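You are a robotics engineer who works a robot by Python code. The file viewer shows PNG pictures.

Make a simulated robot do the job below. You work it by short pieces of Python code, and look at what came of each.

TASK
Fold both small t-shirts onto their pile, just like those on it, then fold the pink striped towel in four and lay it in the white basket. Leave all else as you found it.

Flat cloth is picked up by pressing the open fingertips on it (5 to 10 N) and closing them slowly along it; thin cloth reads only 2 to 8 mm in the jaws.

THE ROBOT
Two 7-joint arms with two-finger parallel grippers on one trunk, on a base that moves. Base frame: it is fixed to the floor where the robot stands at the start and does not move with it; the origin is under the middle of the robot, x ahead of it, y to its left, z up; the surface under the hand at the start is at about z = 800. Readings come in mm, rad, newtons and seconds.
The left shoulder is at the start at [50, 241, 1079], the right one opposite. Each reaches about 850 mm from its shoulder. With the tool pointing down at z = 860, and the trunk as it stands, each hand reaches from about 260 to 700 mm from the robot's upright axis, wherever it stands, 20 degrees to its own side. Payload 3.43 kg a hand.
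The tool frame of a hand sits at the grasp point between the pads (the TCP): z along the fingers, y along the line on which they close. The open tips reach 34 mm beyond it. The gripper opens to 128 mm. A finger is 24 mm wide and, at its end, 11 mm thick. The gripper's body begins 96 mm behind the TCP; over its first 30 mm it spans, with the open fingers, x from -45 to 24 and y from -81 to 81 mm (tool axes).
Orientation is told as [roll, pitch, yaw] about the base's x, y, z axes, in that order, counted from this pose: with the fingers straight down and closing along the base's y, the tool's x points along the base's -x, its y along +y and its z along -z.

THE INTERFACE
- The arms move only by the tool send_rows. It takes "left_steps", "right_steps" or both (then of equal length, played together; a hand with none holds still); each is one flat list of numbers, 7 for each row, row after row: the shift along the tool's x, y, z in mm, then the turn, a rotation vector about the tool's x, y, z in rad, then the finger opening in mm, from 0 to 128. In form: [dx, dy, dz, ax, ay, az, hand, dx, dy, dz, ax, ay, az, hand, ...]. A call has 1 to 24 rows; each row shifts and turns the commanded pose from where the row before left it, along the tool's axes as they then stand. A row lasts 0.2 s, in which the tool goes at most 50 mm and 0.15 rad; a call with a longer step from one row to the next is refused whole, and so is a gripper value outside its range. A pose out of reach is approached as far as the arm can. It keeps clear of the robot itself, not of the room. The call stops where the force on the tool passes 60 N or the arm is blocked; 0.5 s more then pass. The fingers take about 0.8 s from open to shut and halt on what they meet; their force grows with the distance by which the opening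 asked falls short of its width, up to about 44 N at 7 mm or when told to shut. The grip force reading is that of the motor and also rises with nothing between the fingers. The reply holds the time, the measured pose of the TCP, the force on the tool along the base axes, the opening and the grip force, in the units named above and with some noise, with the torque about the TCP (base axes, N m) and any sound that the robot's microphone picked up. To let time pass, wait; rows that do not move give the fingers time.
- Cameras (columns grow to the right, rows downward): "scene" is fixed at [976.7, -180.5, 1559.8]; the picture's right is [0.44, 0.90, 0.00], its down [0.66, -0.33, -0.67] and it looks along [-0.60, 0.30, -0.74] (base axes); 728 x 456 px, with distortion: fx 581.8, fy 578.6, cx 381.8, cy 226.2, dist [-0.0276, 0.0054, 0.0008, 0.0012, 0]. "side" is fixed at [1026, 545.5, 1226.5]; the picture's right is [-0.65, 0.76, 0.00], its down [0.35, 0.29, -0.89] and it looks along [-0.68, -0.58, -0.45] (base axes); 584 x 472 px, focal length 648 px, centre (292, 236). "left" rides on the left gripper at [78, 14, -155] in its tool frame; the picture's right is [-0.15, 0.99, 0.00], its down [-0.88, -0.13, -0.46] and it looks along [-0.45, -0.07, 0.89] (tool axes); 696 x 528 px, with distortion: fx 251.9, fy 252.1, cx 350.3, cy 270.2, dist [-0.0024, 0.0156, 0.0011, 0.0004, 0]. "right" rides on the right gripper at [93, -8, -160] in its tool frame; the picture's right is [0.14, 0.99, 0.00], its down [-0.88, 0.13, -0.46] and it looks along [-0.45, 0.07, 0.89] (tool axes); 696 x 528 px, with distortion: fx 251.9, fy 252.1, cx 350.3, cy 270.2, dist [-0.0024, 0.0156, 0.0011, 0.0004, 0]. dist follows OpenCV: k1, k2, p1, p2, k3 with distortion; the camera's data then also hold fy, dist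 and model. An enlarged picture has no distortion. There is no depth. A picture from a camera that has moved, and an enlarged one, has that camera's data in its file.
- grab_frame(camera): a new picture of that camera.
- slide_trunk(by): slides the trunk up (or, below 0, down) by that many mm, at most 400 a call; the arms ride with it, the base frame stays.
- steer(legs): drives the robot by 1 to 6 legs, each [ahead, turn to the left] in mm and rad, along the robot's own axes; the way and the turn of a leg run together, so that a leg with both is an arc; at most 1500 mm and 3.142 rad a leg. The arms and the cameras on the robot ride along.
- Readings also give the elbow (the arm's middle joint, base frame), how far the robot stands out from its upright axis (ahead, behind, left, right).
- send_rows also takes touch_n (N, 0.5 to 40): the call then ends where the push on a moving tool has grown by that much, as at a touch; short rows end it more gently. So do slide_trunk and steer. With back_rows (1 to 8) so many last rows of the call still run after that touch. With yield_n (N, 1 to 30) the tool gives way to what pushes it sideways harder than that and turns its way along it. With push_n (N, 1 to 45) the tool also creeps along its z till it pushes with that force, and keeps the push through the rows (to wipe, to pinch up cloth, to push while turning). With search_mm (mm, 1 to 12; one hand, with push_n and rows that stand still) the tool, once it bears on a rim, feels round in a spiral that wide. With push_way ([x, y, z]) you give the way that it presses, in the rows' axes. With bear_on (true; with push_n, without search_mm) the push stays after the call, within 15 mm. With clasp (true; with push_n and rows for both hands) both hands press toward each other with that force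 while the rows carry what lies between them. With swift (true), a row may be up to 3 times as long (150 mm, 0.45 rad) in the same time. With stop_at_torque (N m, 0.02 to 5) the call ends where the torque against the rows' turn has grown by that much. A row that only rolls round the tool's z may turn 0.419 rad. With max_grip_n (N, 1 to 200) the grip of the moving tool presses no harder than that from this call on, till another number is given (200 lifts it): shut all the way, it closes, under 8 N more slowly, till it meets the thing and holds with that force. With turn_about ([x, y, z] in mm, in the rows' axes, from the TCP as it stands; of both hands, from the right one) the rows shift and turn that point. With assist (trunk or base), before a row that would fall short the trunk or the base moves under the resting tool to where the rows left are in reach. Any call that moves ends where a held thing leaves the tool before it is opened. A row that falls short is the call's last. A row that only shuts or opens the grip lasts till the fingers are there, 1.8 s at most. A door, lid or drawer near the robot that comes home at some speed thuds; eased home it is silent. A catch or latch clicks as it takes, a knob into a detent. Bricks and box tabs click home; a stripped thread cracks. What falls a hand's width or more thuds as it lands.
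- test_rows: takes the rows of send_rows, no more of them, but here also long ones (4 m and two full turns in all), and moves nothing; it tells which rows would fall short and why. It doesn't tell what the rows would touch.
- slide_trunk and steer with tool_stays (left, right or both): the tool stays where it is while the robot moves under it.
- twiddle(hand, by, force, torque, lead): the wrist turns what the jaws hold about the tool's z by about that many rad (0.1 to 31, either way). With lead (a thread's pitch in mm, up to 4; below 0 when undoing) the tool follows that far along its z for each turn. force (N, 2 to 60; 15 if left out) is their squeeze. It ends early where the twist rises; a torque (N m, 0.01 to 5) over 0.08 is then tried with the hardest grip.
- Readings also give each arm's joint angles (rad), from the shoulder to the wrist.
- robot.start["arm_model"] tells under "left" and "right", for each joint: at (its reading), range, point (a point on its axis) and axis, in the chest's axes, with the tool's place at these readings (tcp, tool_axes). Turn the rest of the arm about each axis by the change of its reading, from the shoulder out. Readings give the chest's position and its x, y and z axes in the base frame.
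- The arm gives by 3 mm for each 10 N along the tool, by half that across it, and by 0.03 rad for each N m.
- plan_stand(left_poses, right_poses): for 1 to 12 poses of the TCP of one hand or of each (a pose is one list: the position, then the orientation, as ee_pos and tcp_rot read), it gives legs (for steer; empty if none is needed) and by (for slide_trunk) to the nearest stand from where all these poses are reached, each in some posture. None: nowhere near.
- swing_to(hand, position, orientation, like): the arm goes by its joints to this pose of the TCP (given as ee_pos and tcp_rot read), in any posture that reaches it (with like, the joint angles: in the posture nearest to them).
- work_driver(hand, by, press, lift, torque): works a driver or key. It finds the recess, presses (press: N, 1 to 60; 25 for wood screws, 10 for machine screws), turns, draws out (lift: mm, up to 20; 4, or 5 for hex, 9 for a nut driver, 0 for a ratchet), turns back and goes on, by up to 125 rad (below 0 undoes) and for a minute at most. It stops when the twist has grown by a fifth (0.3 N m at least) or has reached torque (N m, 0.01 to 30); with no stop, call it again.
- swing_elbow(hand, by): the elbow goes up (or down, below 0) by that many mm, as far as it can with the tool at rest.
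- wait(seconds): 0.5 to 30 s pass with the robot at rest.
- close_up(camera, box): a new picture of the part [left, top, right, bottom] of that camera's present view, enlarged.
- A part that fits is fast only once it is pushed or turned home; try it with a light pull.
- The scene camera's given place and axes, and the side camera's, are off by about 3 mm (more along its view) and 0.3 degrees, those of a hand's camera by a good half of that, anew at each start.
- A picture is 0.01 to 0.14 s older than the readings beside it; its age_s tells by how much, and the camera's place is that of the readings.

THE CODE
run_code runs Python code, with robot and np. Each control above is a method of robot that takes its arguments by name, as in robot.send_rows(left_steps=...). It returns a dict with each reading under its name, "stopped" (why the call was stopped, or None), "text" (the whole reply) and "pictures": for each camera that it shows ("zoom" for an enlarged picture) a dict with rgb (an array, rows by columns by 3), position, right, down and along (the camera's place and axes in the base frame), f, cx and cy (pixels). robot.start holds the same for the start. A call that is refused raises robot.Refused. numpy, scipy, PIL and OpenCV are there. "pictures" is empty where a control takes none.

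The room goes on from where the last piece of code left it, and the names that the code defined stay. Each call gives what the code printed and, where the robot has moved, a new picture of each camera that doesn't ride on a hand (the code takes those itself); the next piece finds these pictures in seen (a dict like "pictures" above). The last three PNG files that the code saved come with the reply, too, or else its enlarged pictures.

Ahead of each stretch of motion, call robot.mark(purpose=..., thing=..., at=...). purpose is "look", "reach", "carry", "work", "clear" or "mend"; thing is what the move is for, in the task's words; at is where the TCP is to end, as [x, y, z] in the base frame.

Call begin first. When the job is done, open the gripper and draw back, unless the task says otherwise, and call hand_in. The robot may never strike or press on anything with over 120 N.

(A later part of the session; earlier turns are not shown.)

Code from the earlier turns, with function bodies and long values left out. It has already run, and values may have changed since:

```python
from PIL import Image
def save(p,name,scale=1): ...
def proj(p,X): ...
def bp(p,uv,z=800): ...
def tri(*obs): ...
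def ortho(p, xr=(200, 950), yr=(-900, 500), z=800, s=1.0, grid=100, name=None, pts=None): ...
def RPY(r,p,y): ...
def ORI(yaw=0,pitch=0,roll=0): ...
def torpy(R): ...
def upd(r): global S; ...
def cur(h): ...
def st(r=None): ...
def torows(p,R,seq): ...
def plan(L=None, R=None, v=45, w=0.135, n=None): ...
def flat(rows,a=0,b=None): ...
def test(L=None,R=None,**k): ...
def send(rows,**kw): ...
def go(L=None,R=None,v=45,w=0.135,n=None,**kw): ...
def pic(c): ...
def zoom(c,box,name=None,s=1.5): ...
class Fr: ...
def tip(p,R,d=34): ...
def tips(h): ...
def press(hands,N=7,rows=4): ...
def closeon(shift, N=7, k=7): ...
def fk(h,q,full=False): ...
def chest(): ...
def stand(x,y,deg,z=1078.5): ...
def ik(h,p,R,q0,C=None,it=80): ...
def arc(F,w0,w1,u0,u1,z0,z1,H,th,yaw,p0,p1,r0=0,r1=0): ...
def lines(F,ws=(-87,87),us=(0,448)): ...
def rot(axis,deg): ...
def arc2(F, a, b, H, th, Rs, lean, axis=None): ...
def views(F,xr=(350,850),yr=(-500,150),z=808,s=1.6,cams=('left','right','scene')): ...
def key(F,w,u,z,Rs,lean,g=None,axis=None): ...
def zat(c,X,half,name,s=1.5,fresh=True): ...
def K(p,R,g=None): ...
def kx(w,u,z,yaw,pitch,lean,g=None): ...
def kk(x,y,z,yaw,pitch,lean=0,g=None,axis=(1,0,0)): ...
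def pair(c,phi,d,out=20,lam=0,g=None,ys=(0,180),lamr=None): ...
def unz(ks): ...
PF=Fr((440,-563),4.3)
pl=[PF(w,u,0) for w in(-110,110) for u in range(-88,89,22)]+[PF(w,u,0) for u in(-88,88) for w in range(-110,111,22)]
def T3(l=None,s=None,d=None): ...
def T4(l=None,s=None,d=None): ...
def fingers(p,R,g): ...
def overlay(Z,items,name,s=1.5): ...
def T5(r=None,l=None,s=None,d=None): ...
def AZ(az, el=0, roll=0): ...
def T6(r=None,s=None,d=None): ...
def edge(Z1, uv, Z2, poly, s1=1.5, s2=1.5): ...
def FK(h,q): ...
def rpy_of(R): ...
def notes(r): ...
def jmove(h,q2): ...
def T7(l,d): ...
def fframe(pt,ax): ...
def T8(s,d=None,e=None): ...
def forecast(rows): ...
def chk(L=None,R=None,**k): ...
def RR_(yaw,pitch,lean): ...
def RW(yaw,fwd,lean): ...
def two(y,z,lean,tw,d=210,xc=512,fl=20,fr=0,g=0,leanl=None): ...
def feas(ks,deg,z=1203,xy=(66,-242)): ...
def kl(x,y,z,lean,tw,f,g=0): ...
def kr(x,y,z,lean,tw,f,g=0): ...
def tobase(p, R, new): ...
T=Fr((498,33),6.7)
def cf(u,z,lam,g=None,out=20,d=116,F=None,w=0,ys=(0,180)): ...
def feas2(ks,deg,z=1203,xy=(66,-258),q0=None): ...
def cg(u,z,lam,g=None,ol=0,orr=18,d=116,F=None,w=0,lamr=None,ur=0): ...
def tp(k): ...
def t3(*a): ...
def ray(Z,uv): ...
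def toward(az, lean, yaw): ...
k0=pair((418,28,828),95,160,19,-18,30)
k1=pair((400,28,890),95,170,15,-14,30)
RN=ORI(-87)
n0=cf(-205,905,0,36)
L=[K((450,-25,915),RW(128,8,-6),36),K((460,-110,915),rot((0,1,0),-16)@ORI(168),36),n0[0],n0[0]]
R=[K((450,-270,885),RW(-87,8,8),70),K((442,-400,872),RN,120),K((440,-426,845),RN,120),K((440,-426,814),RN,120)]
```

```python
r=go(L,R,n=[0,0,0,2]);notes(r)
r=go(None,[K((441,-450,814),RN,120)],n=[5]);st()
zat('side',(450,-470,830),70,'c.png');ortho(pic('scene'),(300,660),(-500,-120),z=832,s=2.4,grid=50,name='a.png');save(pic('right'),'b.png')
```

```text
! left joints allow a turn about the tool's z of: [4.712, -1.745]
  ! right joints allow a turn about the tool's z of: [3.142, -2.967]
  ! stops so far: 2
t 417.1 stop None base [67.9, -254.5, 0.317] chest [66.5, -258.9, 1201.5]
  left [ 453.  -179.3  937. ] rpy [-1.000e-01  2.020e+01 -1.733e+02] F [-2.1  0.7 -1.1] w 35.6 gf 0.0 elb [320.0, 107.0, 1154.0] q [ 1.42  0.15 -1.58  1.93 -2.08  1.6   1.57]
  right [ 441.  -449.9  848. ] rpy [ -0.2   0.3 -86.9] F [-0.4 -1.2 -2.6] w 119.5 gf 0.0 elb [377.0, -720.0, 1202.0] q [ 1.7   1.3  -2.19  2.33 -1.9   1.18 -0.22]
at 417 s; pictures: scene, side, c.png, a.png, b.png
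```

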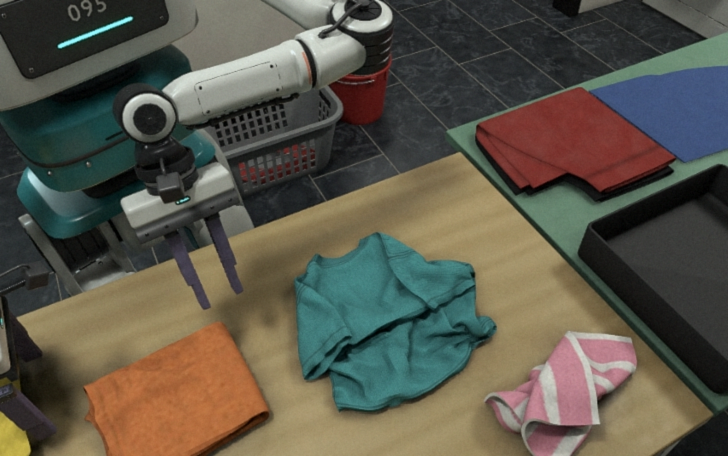

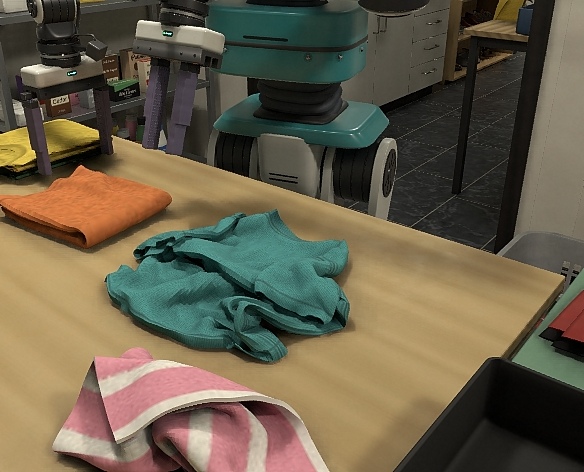

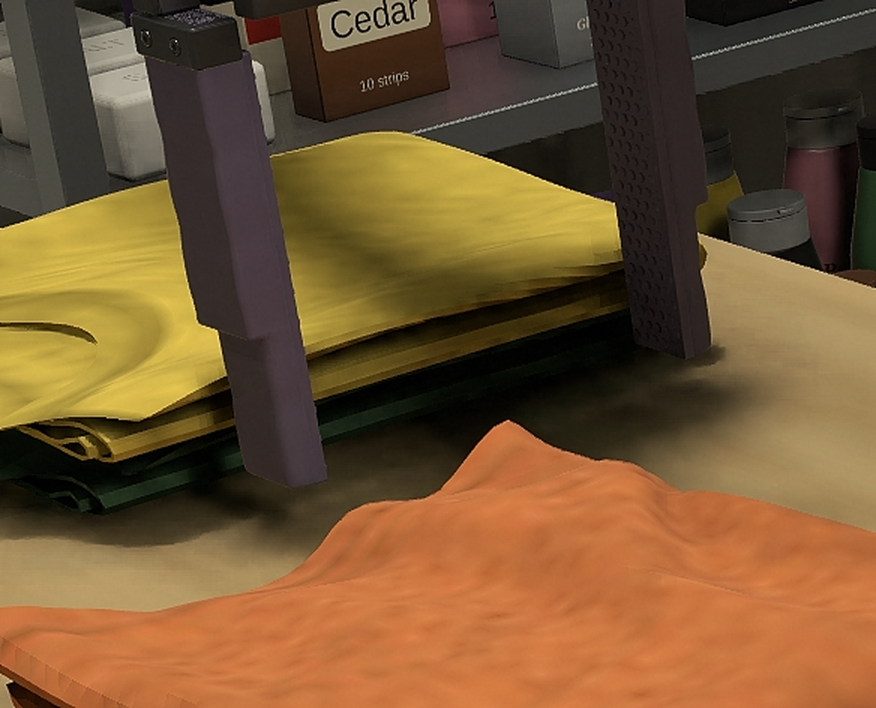

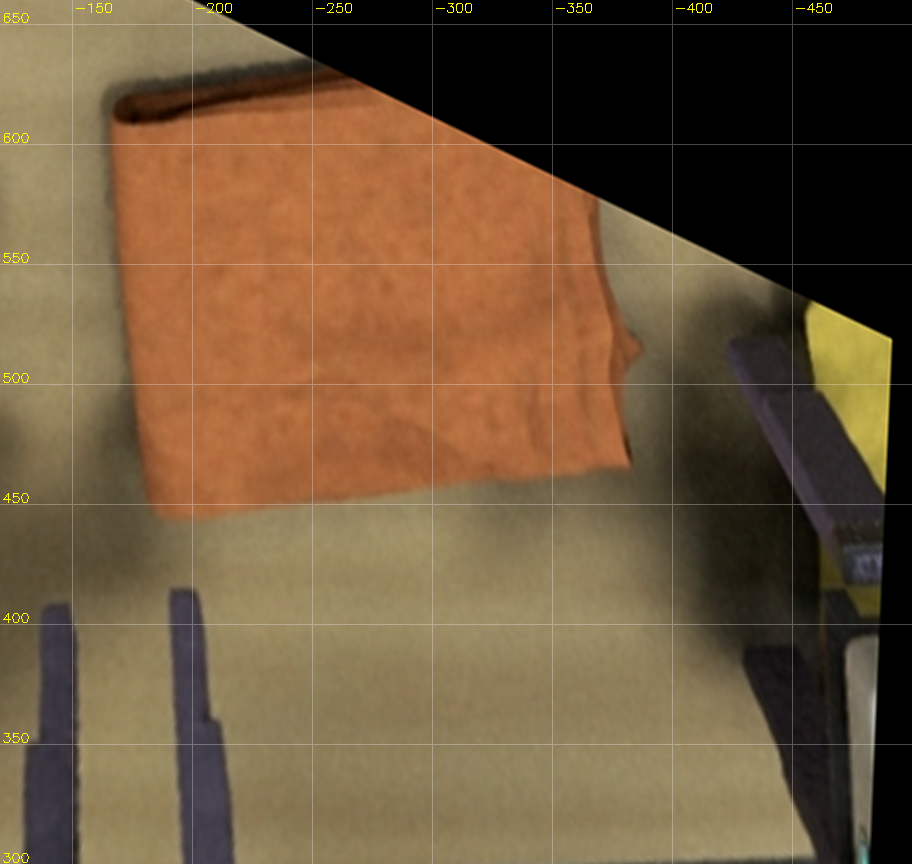

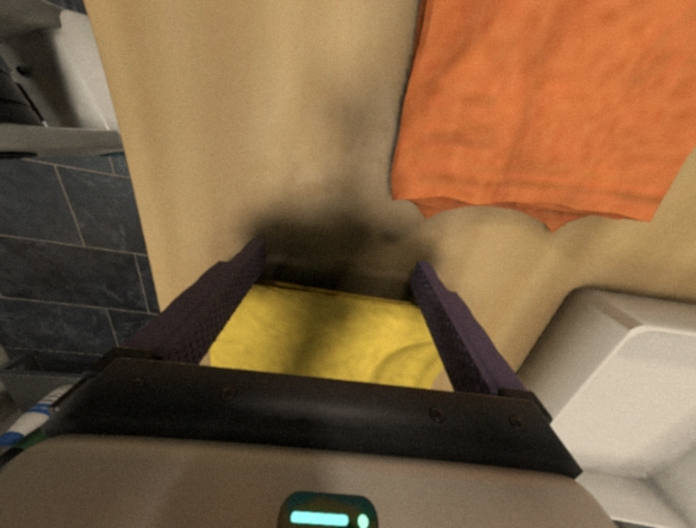

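```python
r=go(None,[K((442,-463,814),RN,120),K((441,-440,816),RN,120)],n=[3,1])
n1=cf(-220,862,0,36);n2=cf(-220,813,0,36)
L=[n0[0],n0[0],n1[0],n2[0]]
R=[K((455,-420,880),RW(-78,3,0),100),K((560,-300,890),rot((0,1,0),12)@ORI(-30),50),n1[1],n2[1]]
if chk(L,R,n=[0,0,0,3]):
    robot.mark(purpose='reach',thing='orange t-shirt',at=[float(v) for v in n2[1][0]])
    r=go(L[:3],R[:3]);notes(r);st()
    Z1=zat('scene',(520,-200,820),100,'b.png');Z2=zat('side',(520,-200,820),90,'c.png')
    overlay(Z2,[tp(n2[0]),tp(n2[1])],'c.png')
    ZL=zat('left',T(0,-215,820),200,'b.png');overlay(ZL,[tp(n2[0]),tp(n2[1])],'b.png')
    zat('side',(450,-470,830),70,'a.png')
```

```text
17 rows; every row is in reach
   left lowest elbow (16, array([ 316.,   89., 1108.])) limit margin (np.float64(0.41), 'j6', 0) q end [ 1.28  0.1  -1.74  1.81 -2.25  1.46  1.6 ]
   right lowest elbow (16, array([ 484., -388., 1148.])) limit margin (np.float64(0.12), 'j4', 1) q end [ 1.42  0.1  -1.81  0.71 -1.23  1.54 -2.37]
  ! left joints allow a turn about the tool's z of: [4.887, -1.92]
  ! right joints allow a turn about the tool's z of: [5.411, -0.698]
  ! stops so far: 2
t 421.7 stop None base [67.8, -254.5, 0.317] chest [66.5, -259.2, 1202.0]
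  left [ 455.1 -193.4  893.7] rpy [   0.2   19.9 -173.2] F [-2.2  2.1  0.4] w 35.6 gf 0.1 elb [321.0, 93.0, 1133.0] q [ 1.35  0.11 -1.66  1.87 -2.16  1.53  1.59]
  right [ 593.4 -177.2  895.7] rpy [ 0.3 20.   6.8] F [ 0.4 -0.6  1.4] w 35.6 gf 0.1 elb [491.0, -401.0, 1172.0] q [ 1.48  0.15 -1.74  0.8  -1.24  1.61 -2.31]
at 422 s; pictures: scene, side, c.png, b.png, a.png
```

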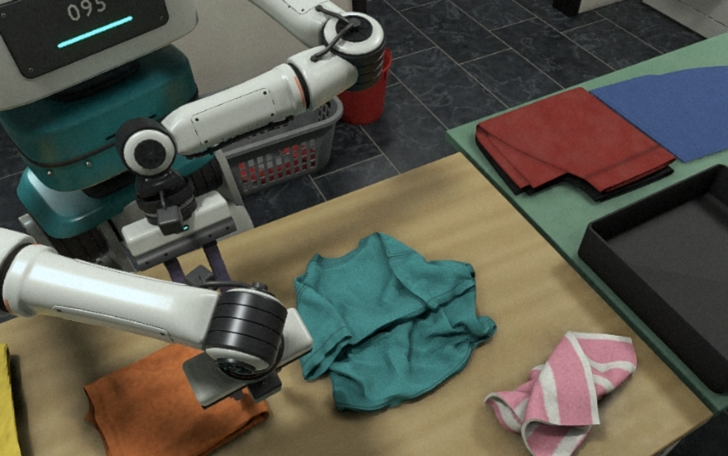

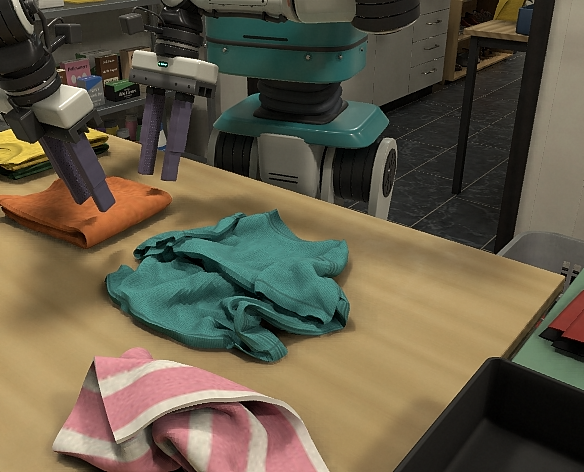

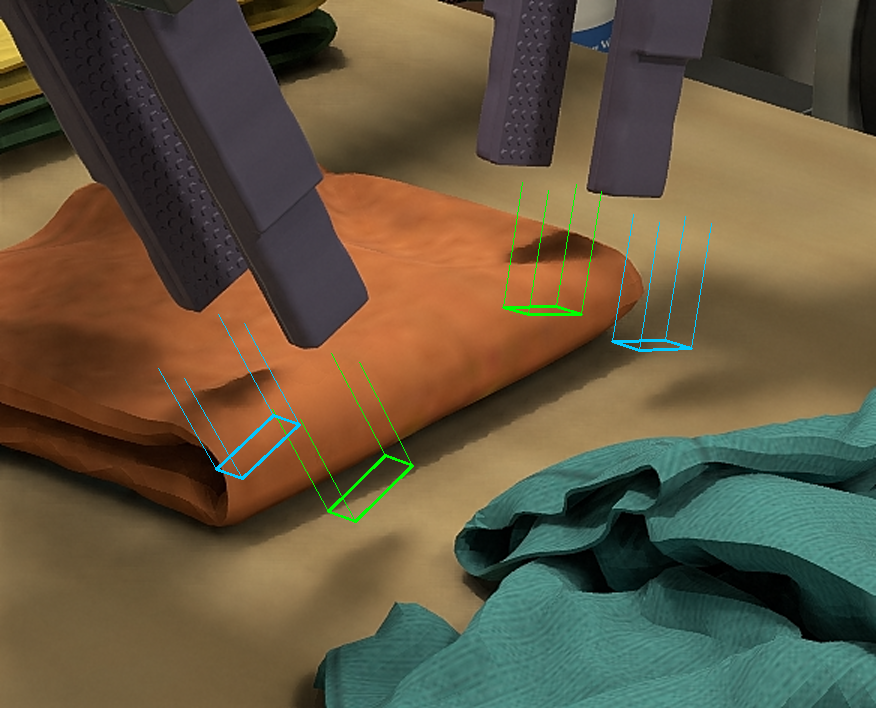

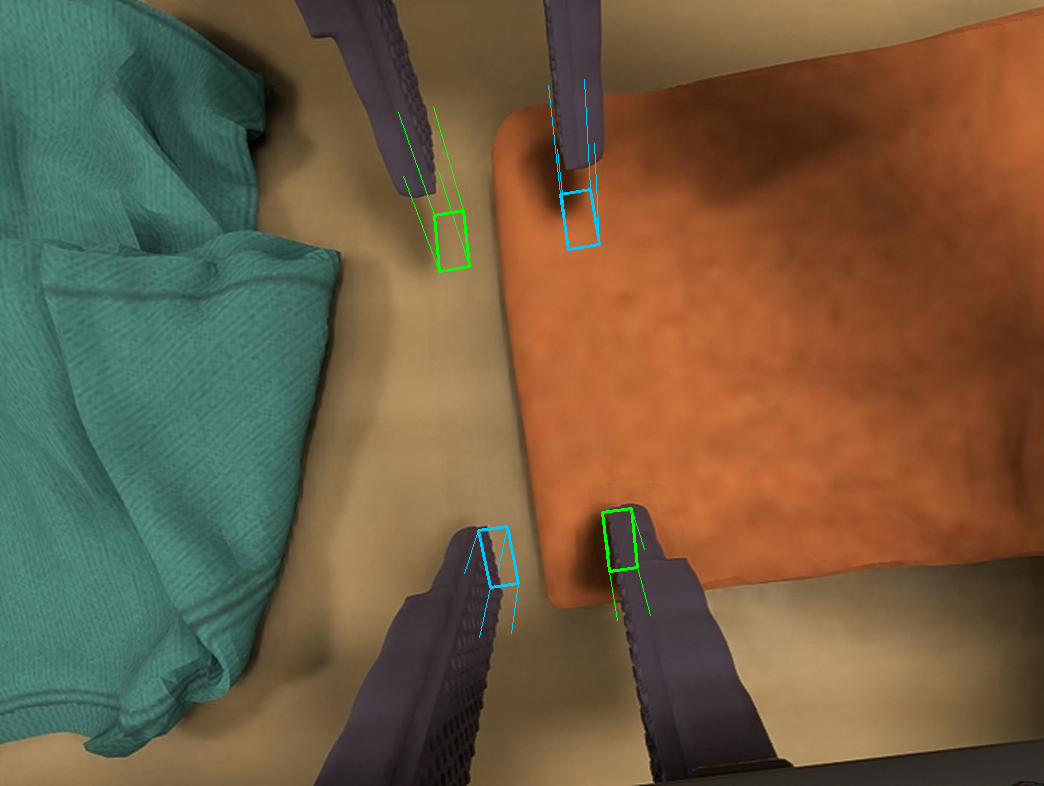

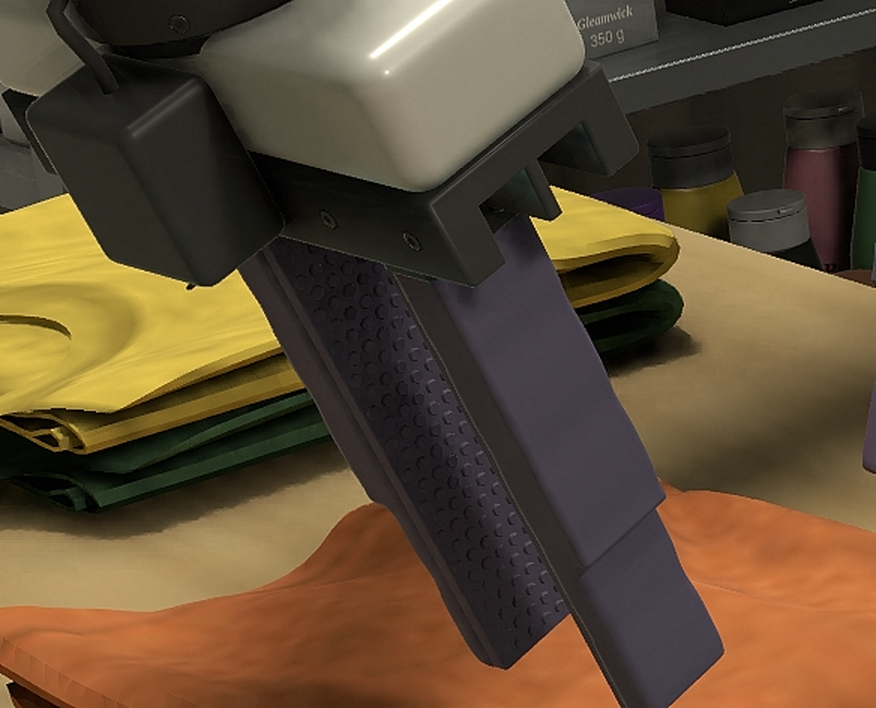

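```python
a=T.inv(bp(ZL,np.array((580,605))/1.5,822));b=T.inv(bp(ZL,np.array((540,104))/1.5,824));print(a,b)
w0=(a[0]+b[0])/2;print(w0)
n2=cf(-221,813,0,36,w=w0)
r=go([n2[0]],[n2[1]],n=[4]);st()
r=press(['left','right'],7,3);print(tips('left'),tips('right'))
r=closeon({'left':13,'right':-13},7);notes(r);st();print(T.inv(tips('left')),T.inv(tips('right')),tips('left')[2],tips('right')[2])
zat('side',(520,-200,820),90,'c.png');ZL=zat('left',T(0,-215,820),200,'b.png')
```

```text
[ -79.3 -225.4] [  91.5 -234.7]
6.100000000000001
t 422.9 stop None base [67.8, -254.5, 0.317] chest [66.1, -258.9, 1202.1]
  left [ 459.6 -194.5  845.3] rpy [  -0.2   20.1 -173.2] F [-3.4  2.3  2.2] w 35.6 gf 0.1 elb [317.0, 86.0, 1108.0] q [ 1.28  0.09 -1.74  1.79 -2.26  1.45  1.58]
  right [ 599.1 -178.1  845.4] rpy [ 0.2 19.9  6.7] F [ 0.2 -0.6  2.1] w 35.6 gf 0.1 elb [482.0, -383.0, 1144.0] q [ 1.4   0.09 -1.76  0.65 -1.27  1.56 -2.4 ]
[ 471.90834602 -192.51684502  811.77300226] [ 586.86542027 -179.20234683  811.81573293]
  ! left joints allow a turn about the tool's z of: [4.887, -1.92]
  ! right joints allow a turn about the tool's z of: [5.411, -0.524]
  ! stops so far: 2
t 426.1 stop None base [67.8, -254.5, 0.317] chest [65.5, -258.7, 1202.0]
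  left [ 463.5 -205.5  843.7] rpy [  -0.2   20.2 -173.3] F [-2.5  6.   6.6] w 6.9 gf 16.9 elb [320.0, 75.0, 1106.0] q [ 1.27  0.05 -1.74  1.74 -2.26  1.45  1.58]
  right [ 598.9 -189.7  844.3] rpy [ 0.2 19.6  6.4] F [1.5 3.3 6.6] w 6.3 gf 17.9 elb [487.0, -399.0, 1145.0] q [ 1.4   0.14 -1.76  0.73 -1.28  1.54 -2.37]
[ -50.3 -232.7] [  62.8 -232.8] 811.7967022390872 812.2692267254998
at 426 s; pictures: scene, side, c.png, b.png
```

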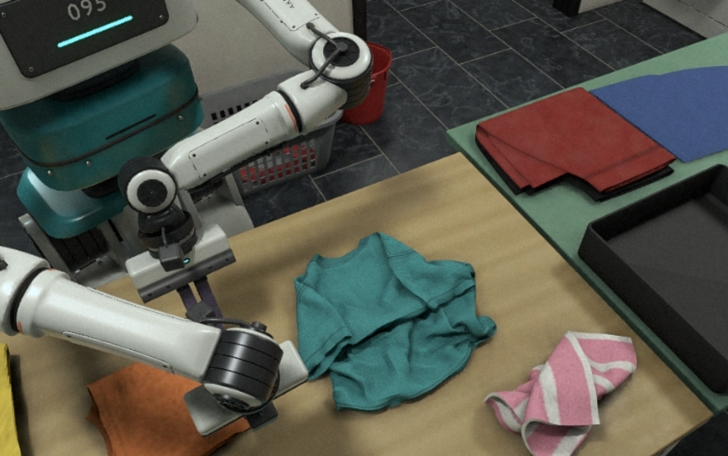

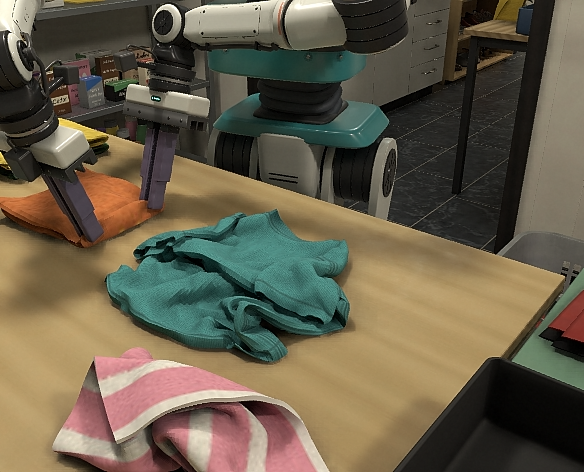

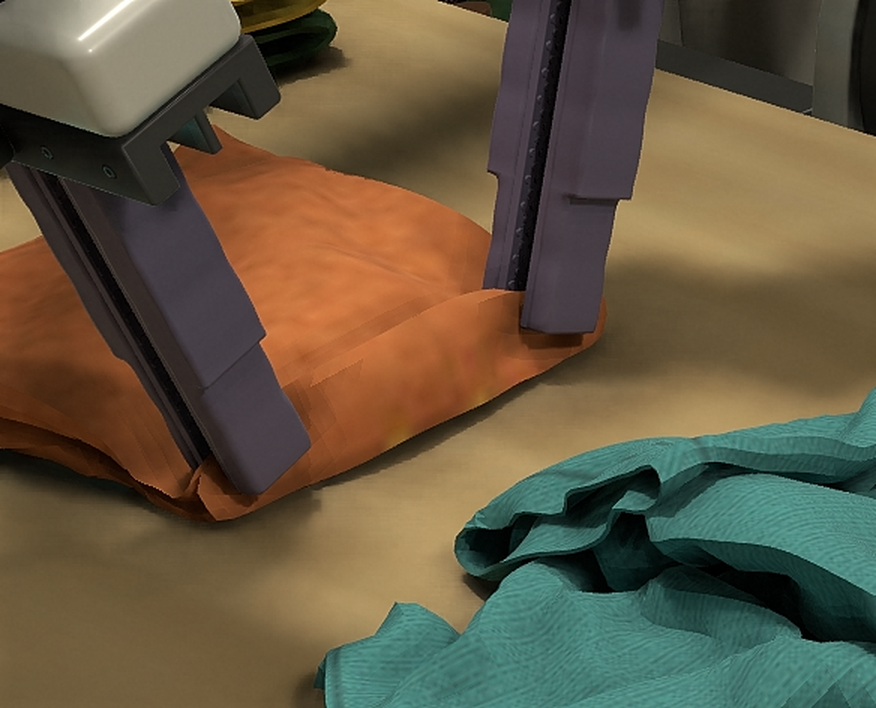

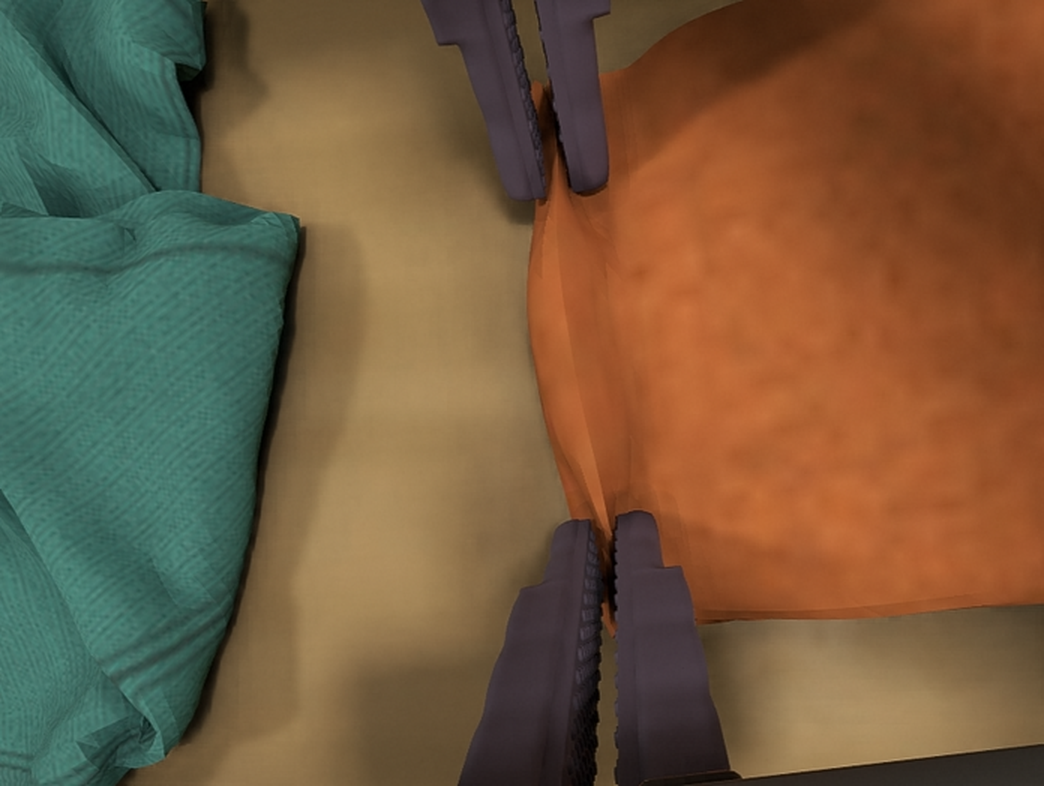

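```python
tg=pair(PF(130,0,1108),94.3,114,20,-20,lamr=-25)
pre=[tobase(t[0],t[1],(66.5,-259,-33.5))+(None,) for t in tg]
print([ (p[0]+p[1][:,2]*34).round() for p in pre])
ks=[cf(-238,845,-3,d=114,w=6),cf(-258,905,-6,d=114,w=6),cf(-295,965,-8,d=114,w=6),cf(-330,1020,-8,d=114,w=6),pair((555,-270,1075),178,114,20,0),tuple(pre)]
L,R=unz(ks)
if chk(L,R,v=38):
    robot.mark(purpose='carry',thing='orange t-shirt',at=[360,-510,890])
    r=go(L,R,v=38);notes(r);st()
    zat('side',(590,-60,1000),170,'c.png')
```

```text
[array([ 560.,  -13., 1109.]), array([ 655.,  -76., 1109.])]
16 rows; every row is in reach
   left lowest elbow (0, array([ 319.,   86., 1119.])) limit margin (np.float64(0.23), 'j2', 6) q end [ 1.71  0.47 -1.27  1.74 -1.83  1.68  0.24]
   right lowest elbow (0, array([ 487., -395., 1163.])) limit margin (np.float64(0.05), 'j6', 8) q end [ 1.8   0.3  -1.54  0.93 -1.09  1.36 -1.66]
  ! left joints allow a turn about the tool's z of: [3.142, -2.793]
  ! right joints allow a turn about the tool's z of: [5.061, -1.396]
  ! stops so far: 2
t 429.9 stop None base [67.8, -254.5, 0.317] chest [66.6, -258.9, 1199.6]
  left [ 546.4  -16.  1134.2] rpy [-21.   18.6 138.9] F [-2.6  0.1 -1.6] w 5.9 gf 13.5 elb [262.0, 194.0, 1255.0] q [ 1.75  0.48 -1.34  1.74 -1.79  1.63  0.25]
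  right [ 658.6  -94.2 1133.3] rpy [ 25.8  18.3 -24.9] F [ 0.5 -1.7 -0.2] w 4.6 gf 43.9 elb [488.0, -445.0, 1282.0] q [ 1.85  0.28 -1.65  0.91 -0.98  1.34 -1.7 ]
at 431 s; pictures: scene, side, c.png
```

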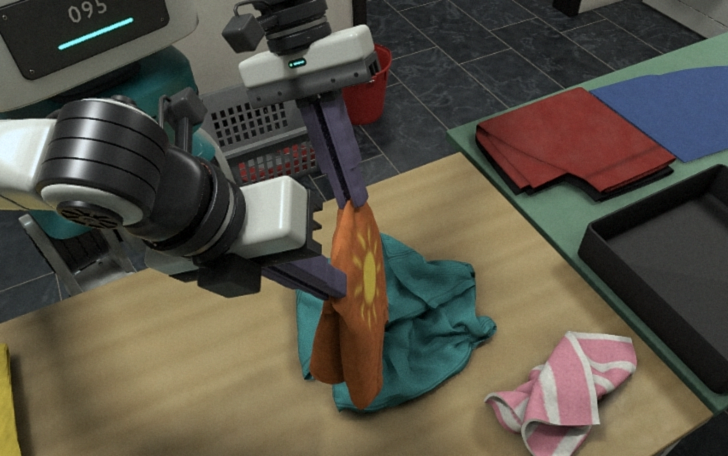

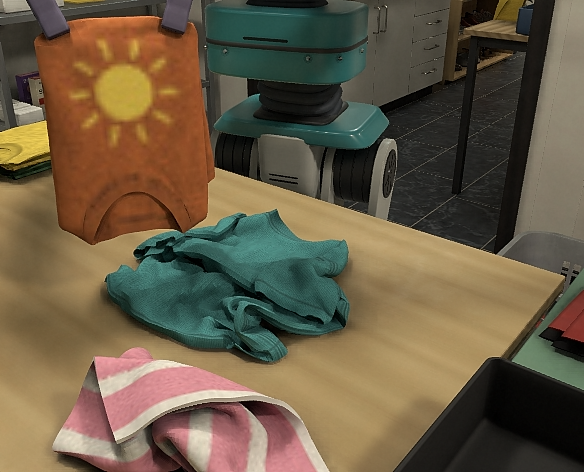

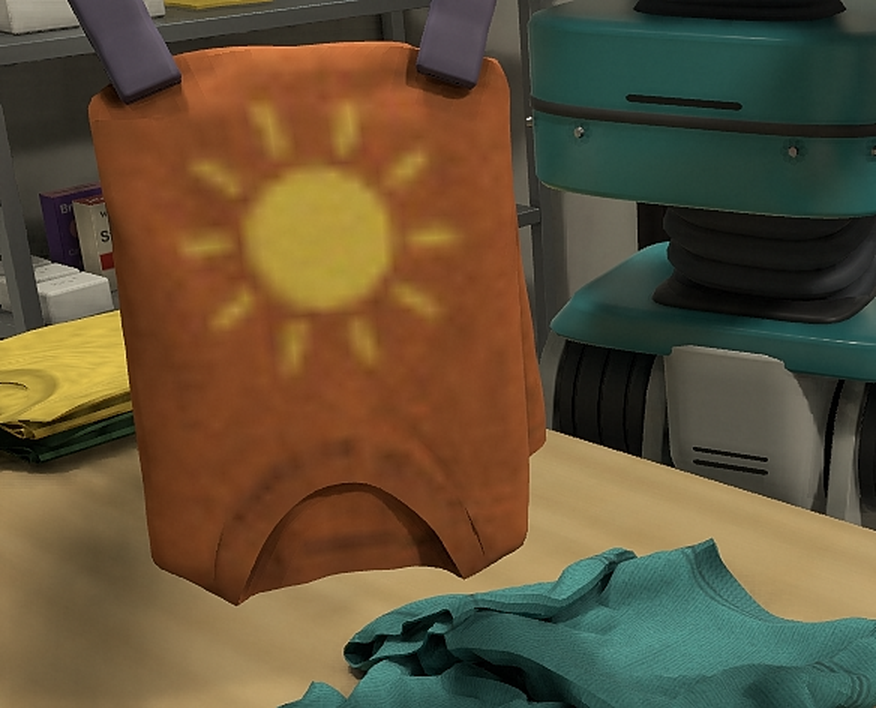

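```python
Z1=zat('scene',(605,-45,1000),130,'b.png');Z2=zat('side',(590,-60,1000),170,'c.png')
a,b=tips('left'),tips('right');e=(a-b)/np.linalg.norm(a-b);nn=np.cross(e,[0,0,1]);c0=(a+b)/2
def onpl(Z,uv,off=0):
    o,d=ray(Z,np.array(uv)/1.5);t=((c0+nn*off-o)@nn)/(d@nn);X=o+t*d;return np.round([(X-c0)@e,X[2]-c0[2]])
print(a,b,nn)
for uv in[(238,604),(465,578),(155,565),(527,545),(90,100),(503,60),(300,48)]:print(uv,onpl(Z2,uv,5))
print('hem',onpl(Z2,(545,445),-40),onpl(Z2,(545,445),-20))
```

```text
[ 562.05675863  -13.47234563 1104.12547801] [ 656.12489611  -76.74230271 1104.22935044] [ 0.5581021   0.82977178 -0.        ]
(238, 604) [ -59. -222.]
(465, 578) [  44. -223.]
(155, 565) [ -91. -198.]
(527, 545) [  74. -209.]
(90, 100) [-85.   2.]
(503, 60) [78. 11.]
(300, 48) [-3. 19.]
hem [  92. -178.] [  89. -170.]
at 433 s; pictures: b.png, c.png
```

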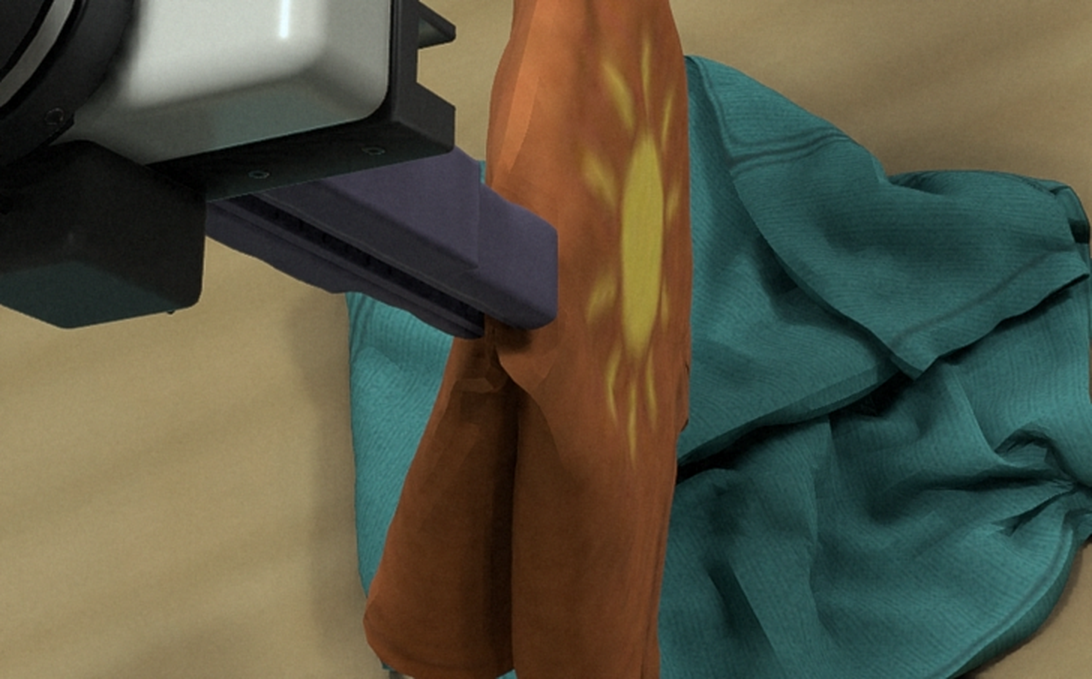

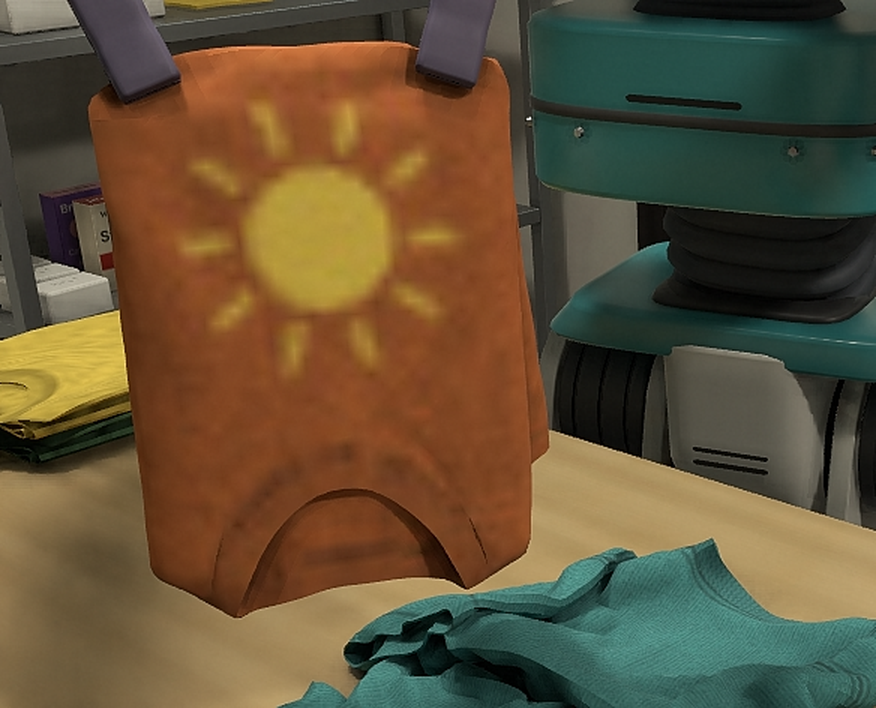

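```python
r=upd(robot.steer(legs=[[0,-0.90]]));notes(r);st();print(PF.inv(tips('left')),PF.inv(tips('right')),tips('left')[2],tips('right')[2])
pl_=pic('left');pr=pic('right')
a=ortho(pl_,(290,680),(-700,-420),z=838,s=2,grid=50,pts=pl);b=ortho(pr,(290,680),(-700,-420),z=838,s=2,grid=50,pts=pl)
Image.fromarray(np.hstack([a,b])).save('a.png');Image.fromarray(np.hstack([pl_['rgb'],pr['rgb']]).astype(np.uint8)).save('b.png')
```

```text
! stops so far: 2
t 436.1 stop None base [65.9, -258.7, -0.58] chest [66.9, -258.6, 1199.6]
  left [ 555.7 -483.2 1134. ] rpy [-20.9  18.7  87.3] F [-0.6  1.4  0.2] w 5.0 gf 44.8 elb [543.0, -130.0, 1254.0] q [ 1.75  0.48 -1.33  1.74 -1.79  1.63  0.24]
  right [ 564.5 -619.6 1133.1] rpy [ 26.2  18.1 -76.6] F [-0.7 -1.7 -0.5] w 4.6 gf 44.6 elb [182.0, -706.0, 1281.0] q [ 1.85  0.29 -1.65  0.92 -0.99  1.32 -1.69]
[132.2  59.3] [133.2 -54. ] 1103.9125722923297 1104.0997850944286
at 437 s; pictures: scene, side, a.png, b.png
```

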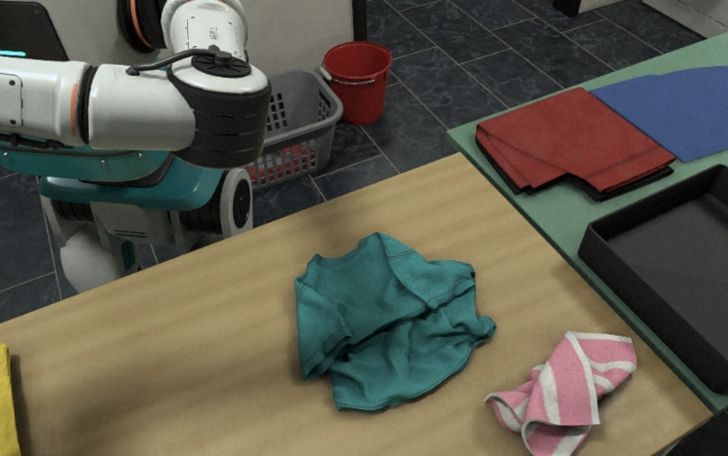

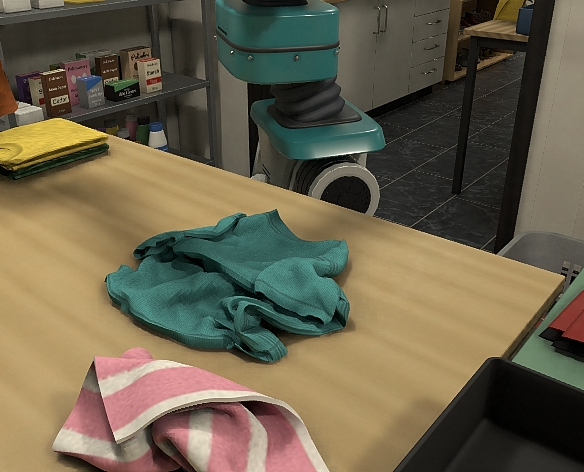

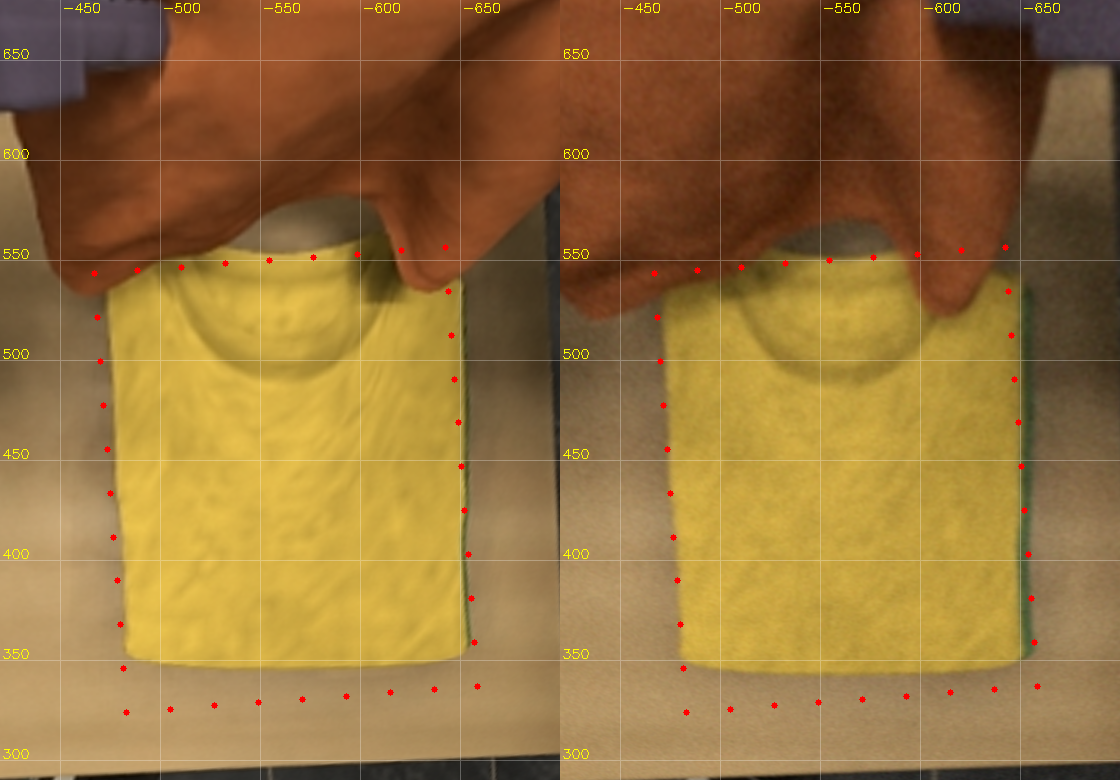

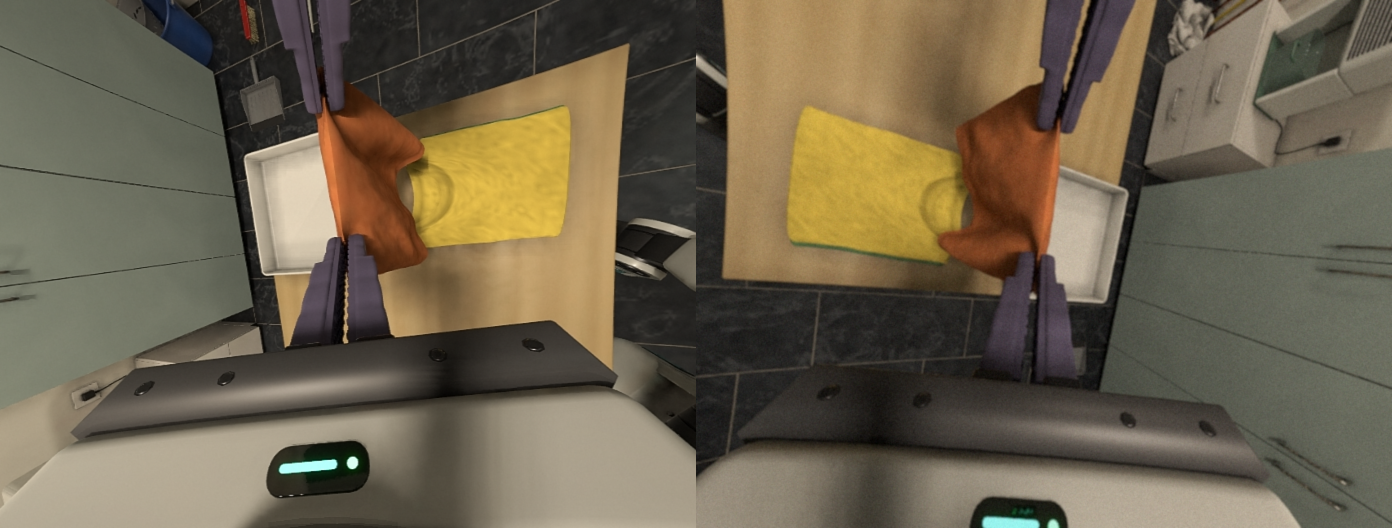

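```python
PF=Fr((455,-565),1.3)
pl=[PF(w,u,0) for w in np.linspace(-110,110,11) for u in(-87,87)]+[PF(w,u,0) for w in(-110,110) for u in np.linspace(-87,87,9)]
def lay(w,z,l,lr,g=None,u=5,d=114): return pair(PF(w,u,z),91.3,d,20,l,g,lamr=lr)
ks=[lay(150,1088,-28,-35),lay(120,1044,-26,-32),lay(74,1016,-22,-28),lay(17,986,-20,-25)]
ks2=[lay(-38,930,-16,-27),lay(-72,895,-14,-29),lay(-91,874,-18,-34),lay(-100,860,-22,-40)]
L,R=unz(ks+ks2);ok=chk(L,R,v=30)
if ok:
    L,R=unz(ks);r=go(L,R,v=26);notes(r);st()
    pl_=pic('left');pr=pic('right');Image.fromarray(np.hstack([pl_['rgb'],pr['rgb']]).astype(np.uint8)).save('b.png')
    zat('side',(480,-500,900),90,'c.png')
```

```text
17 rows; every row is in reach
   left lowest elbow (16, array([ 499., -239., 1123.])) limit margin (np.float64(0.37), 'j6', 16) q end [ 1.33  0.1  -1.76  2.06 -2.38  1.63  0.96]
   right lowest elbow (16, array([ -66., -795., 1181.])) limit margin (np.float64(0.45), 'j4', 16) q end [ 1.49  1.19 -1.99  2.07 -1.55  0.41 -1.58]
  ! left joints allow a turn about the tool's z of: [3.665, -2.793]
  ! right joints allow a turn about the tool's z of: [4.887, -1.571]
  ! stops so far: 2
t 440.3 stop None base [65.9, -258.8, -0.58] chest [66.5, -258.9, 1199.7]
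  left [ 458.9 -491.6 1016.2] rpy [-21.3  18.7  84.1] F [-0.2  1.8 -1.1] w 4.6 gf 43.9 elb [542.0, -160.0, 1197.1] q [ 1.55  0.4  -1.47  2.02 -2.03  1.58  0.57]
  right [ 459.  -628.9 1014.6] rpy [ 26.8  18.1 -79.7] F [0.6 0.4 1.4] w 4.3 gf 44.2 elb [74.0, -780.0, 1240.0] q [ 1.75  0.73 -1.78  1.62 -1.17  0.98 -1.48]
at 441 s; pictures: scene, side, b.png, c.png
```

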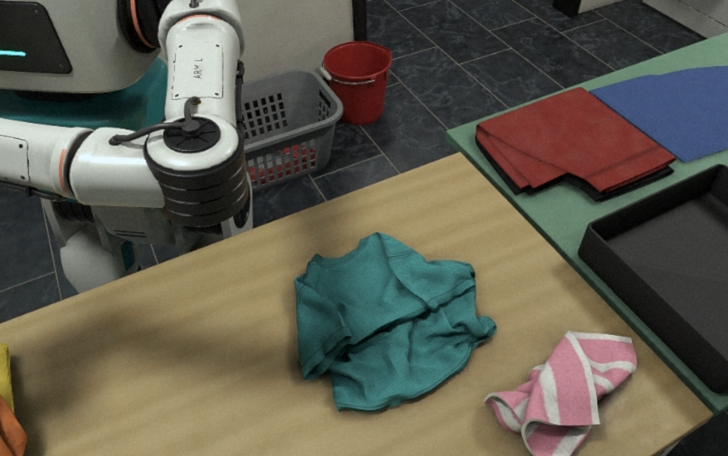

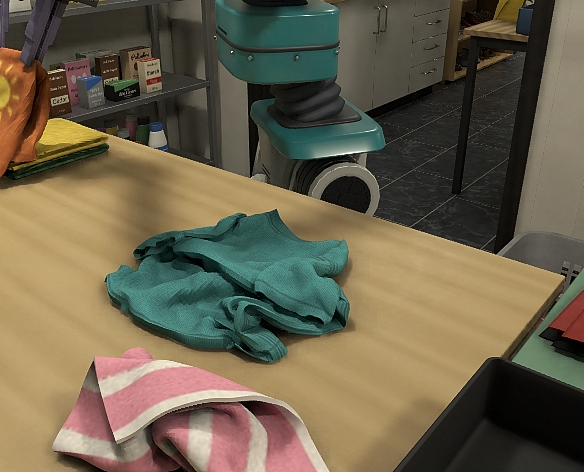

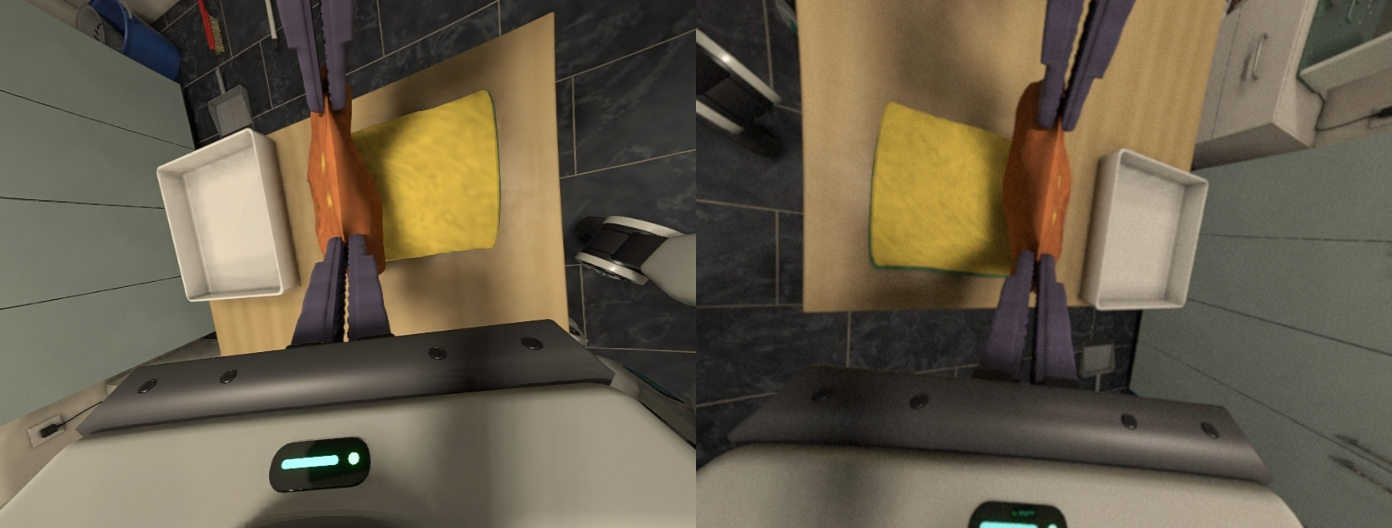

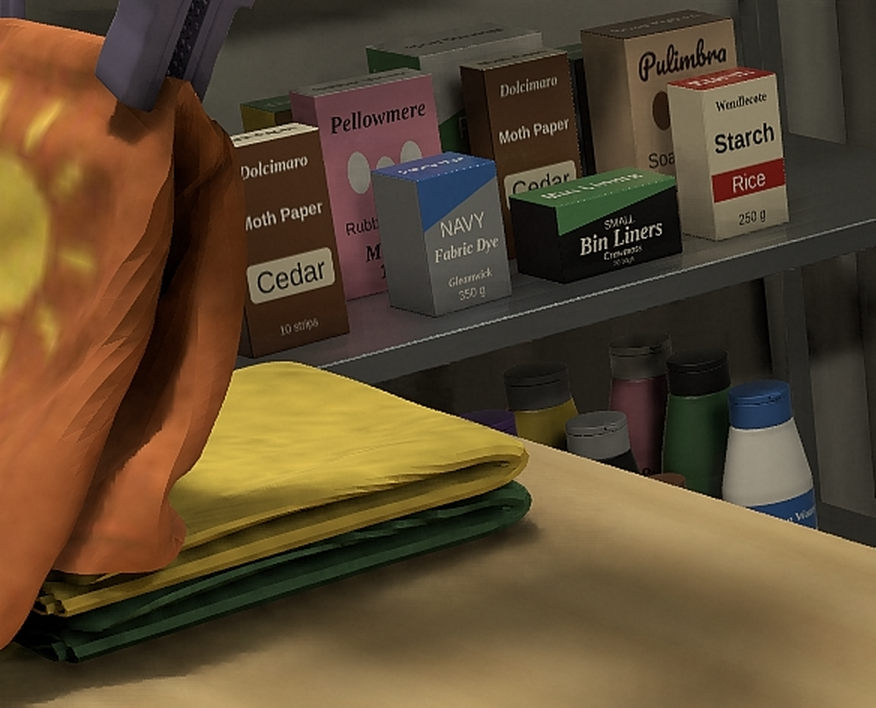

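```python
L,R=unz(ks2[:3]);r=go(L,R,v=22);notes(r);st()
pl_=pic('left');pr=pic('right')
a=ortho(pl_,(290,680),(-700,-420),z=858,s=2,grid=50,pts=pl);b=ortho(pr,(290,680),(-700,-420),z=858,s=2,grid=50,pts=pl)
Image.fromarray(np.hstack([a,b])).save('a.png');Image.fromarray(np.hstack([pl_['rgb'],pr['rgb']]).astype(np.uint8)).save('b.png')
zat('side',(480,-500,860),80,'c.png')
```

```text
! left joints allow a turn about the tool's z of: [4.363, -2.618]
  ! right joints allow a turn about the tool's z of: [4.712, -1.396]
  ! stops so far: 2
t 442.9 stop None base [65.9, -258.7, -0.58] chest [66.8, -258.8, 1198.9]
  left [ 353.  -493.7  904.6] rpy [-18.6  19.3  85.2] F [0.5 3.2 0.9] w 4.6 gf 44.6 elb [512.0, -219.0, 1130.0] q [ 1.35  0.18 -1.69  2.08 -2.3   1.57  0.9 ]
  right [ 347.6 -630.7  901.8] rpy [ 35.1  16.5 -77.4] F [ 0.4 -0.3  2. ] w 4.3 gf 43.7 elb [-42.0, -798.0, 1191.0] q [ 1.57  1.11 -1.95  2.03 -1.49  0.59 -1.49]
at 443 s; pictures: scene, side, a.png, b.png, c.png
```

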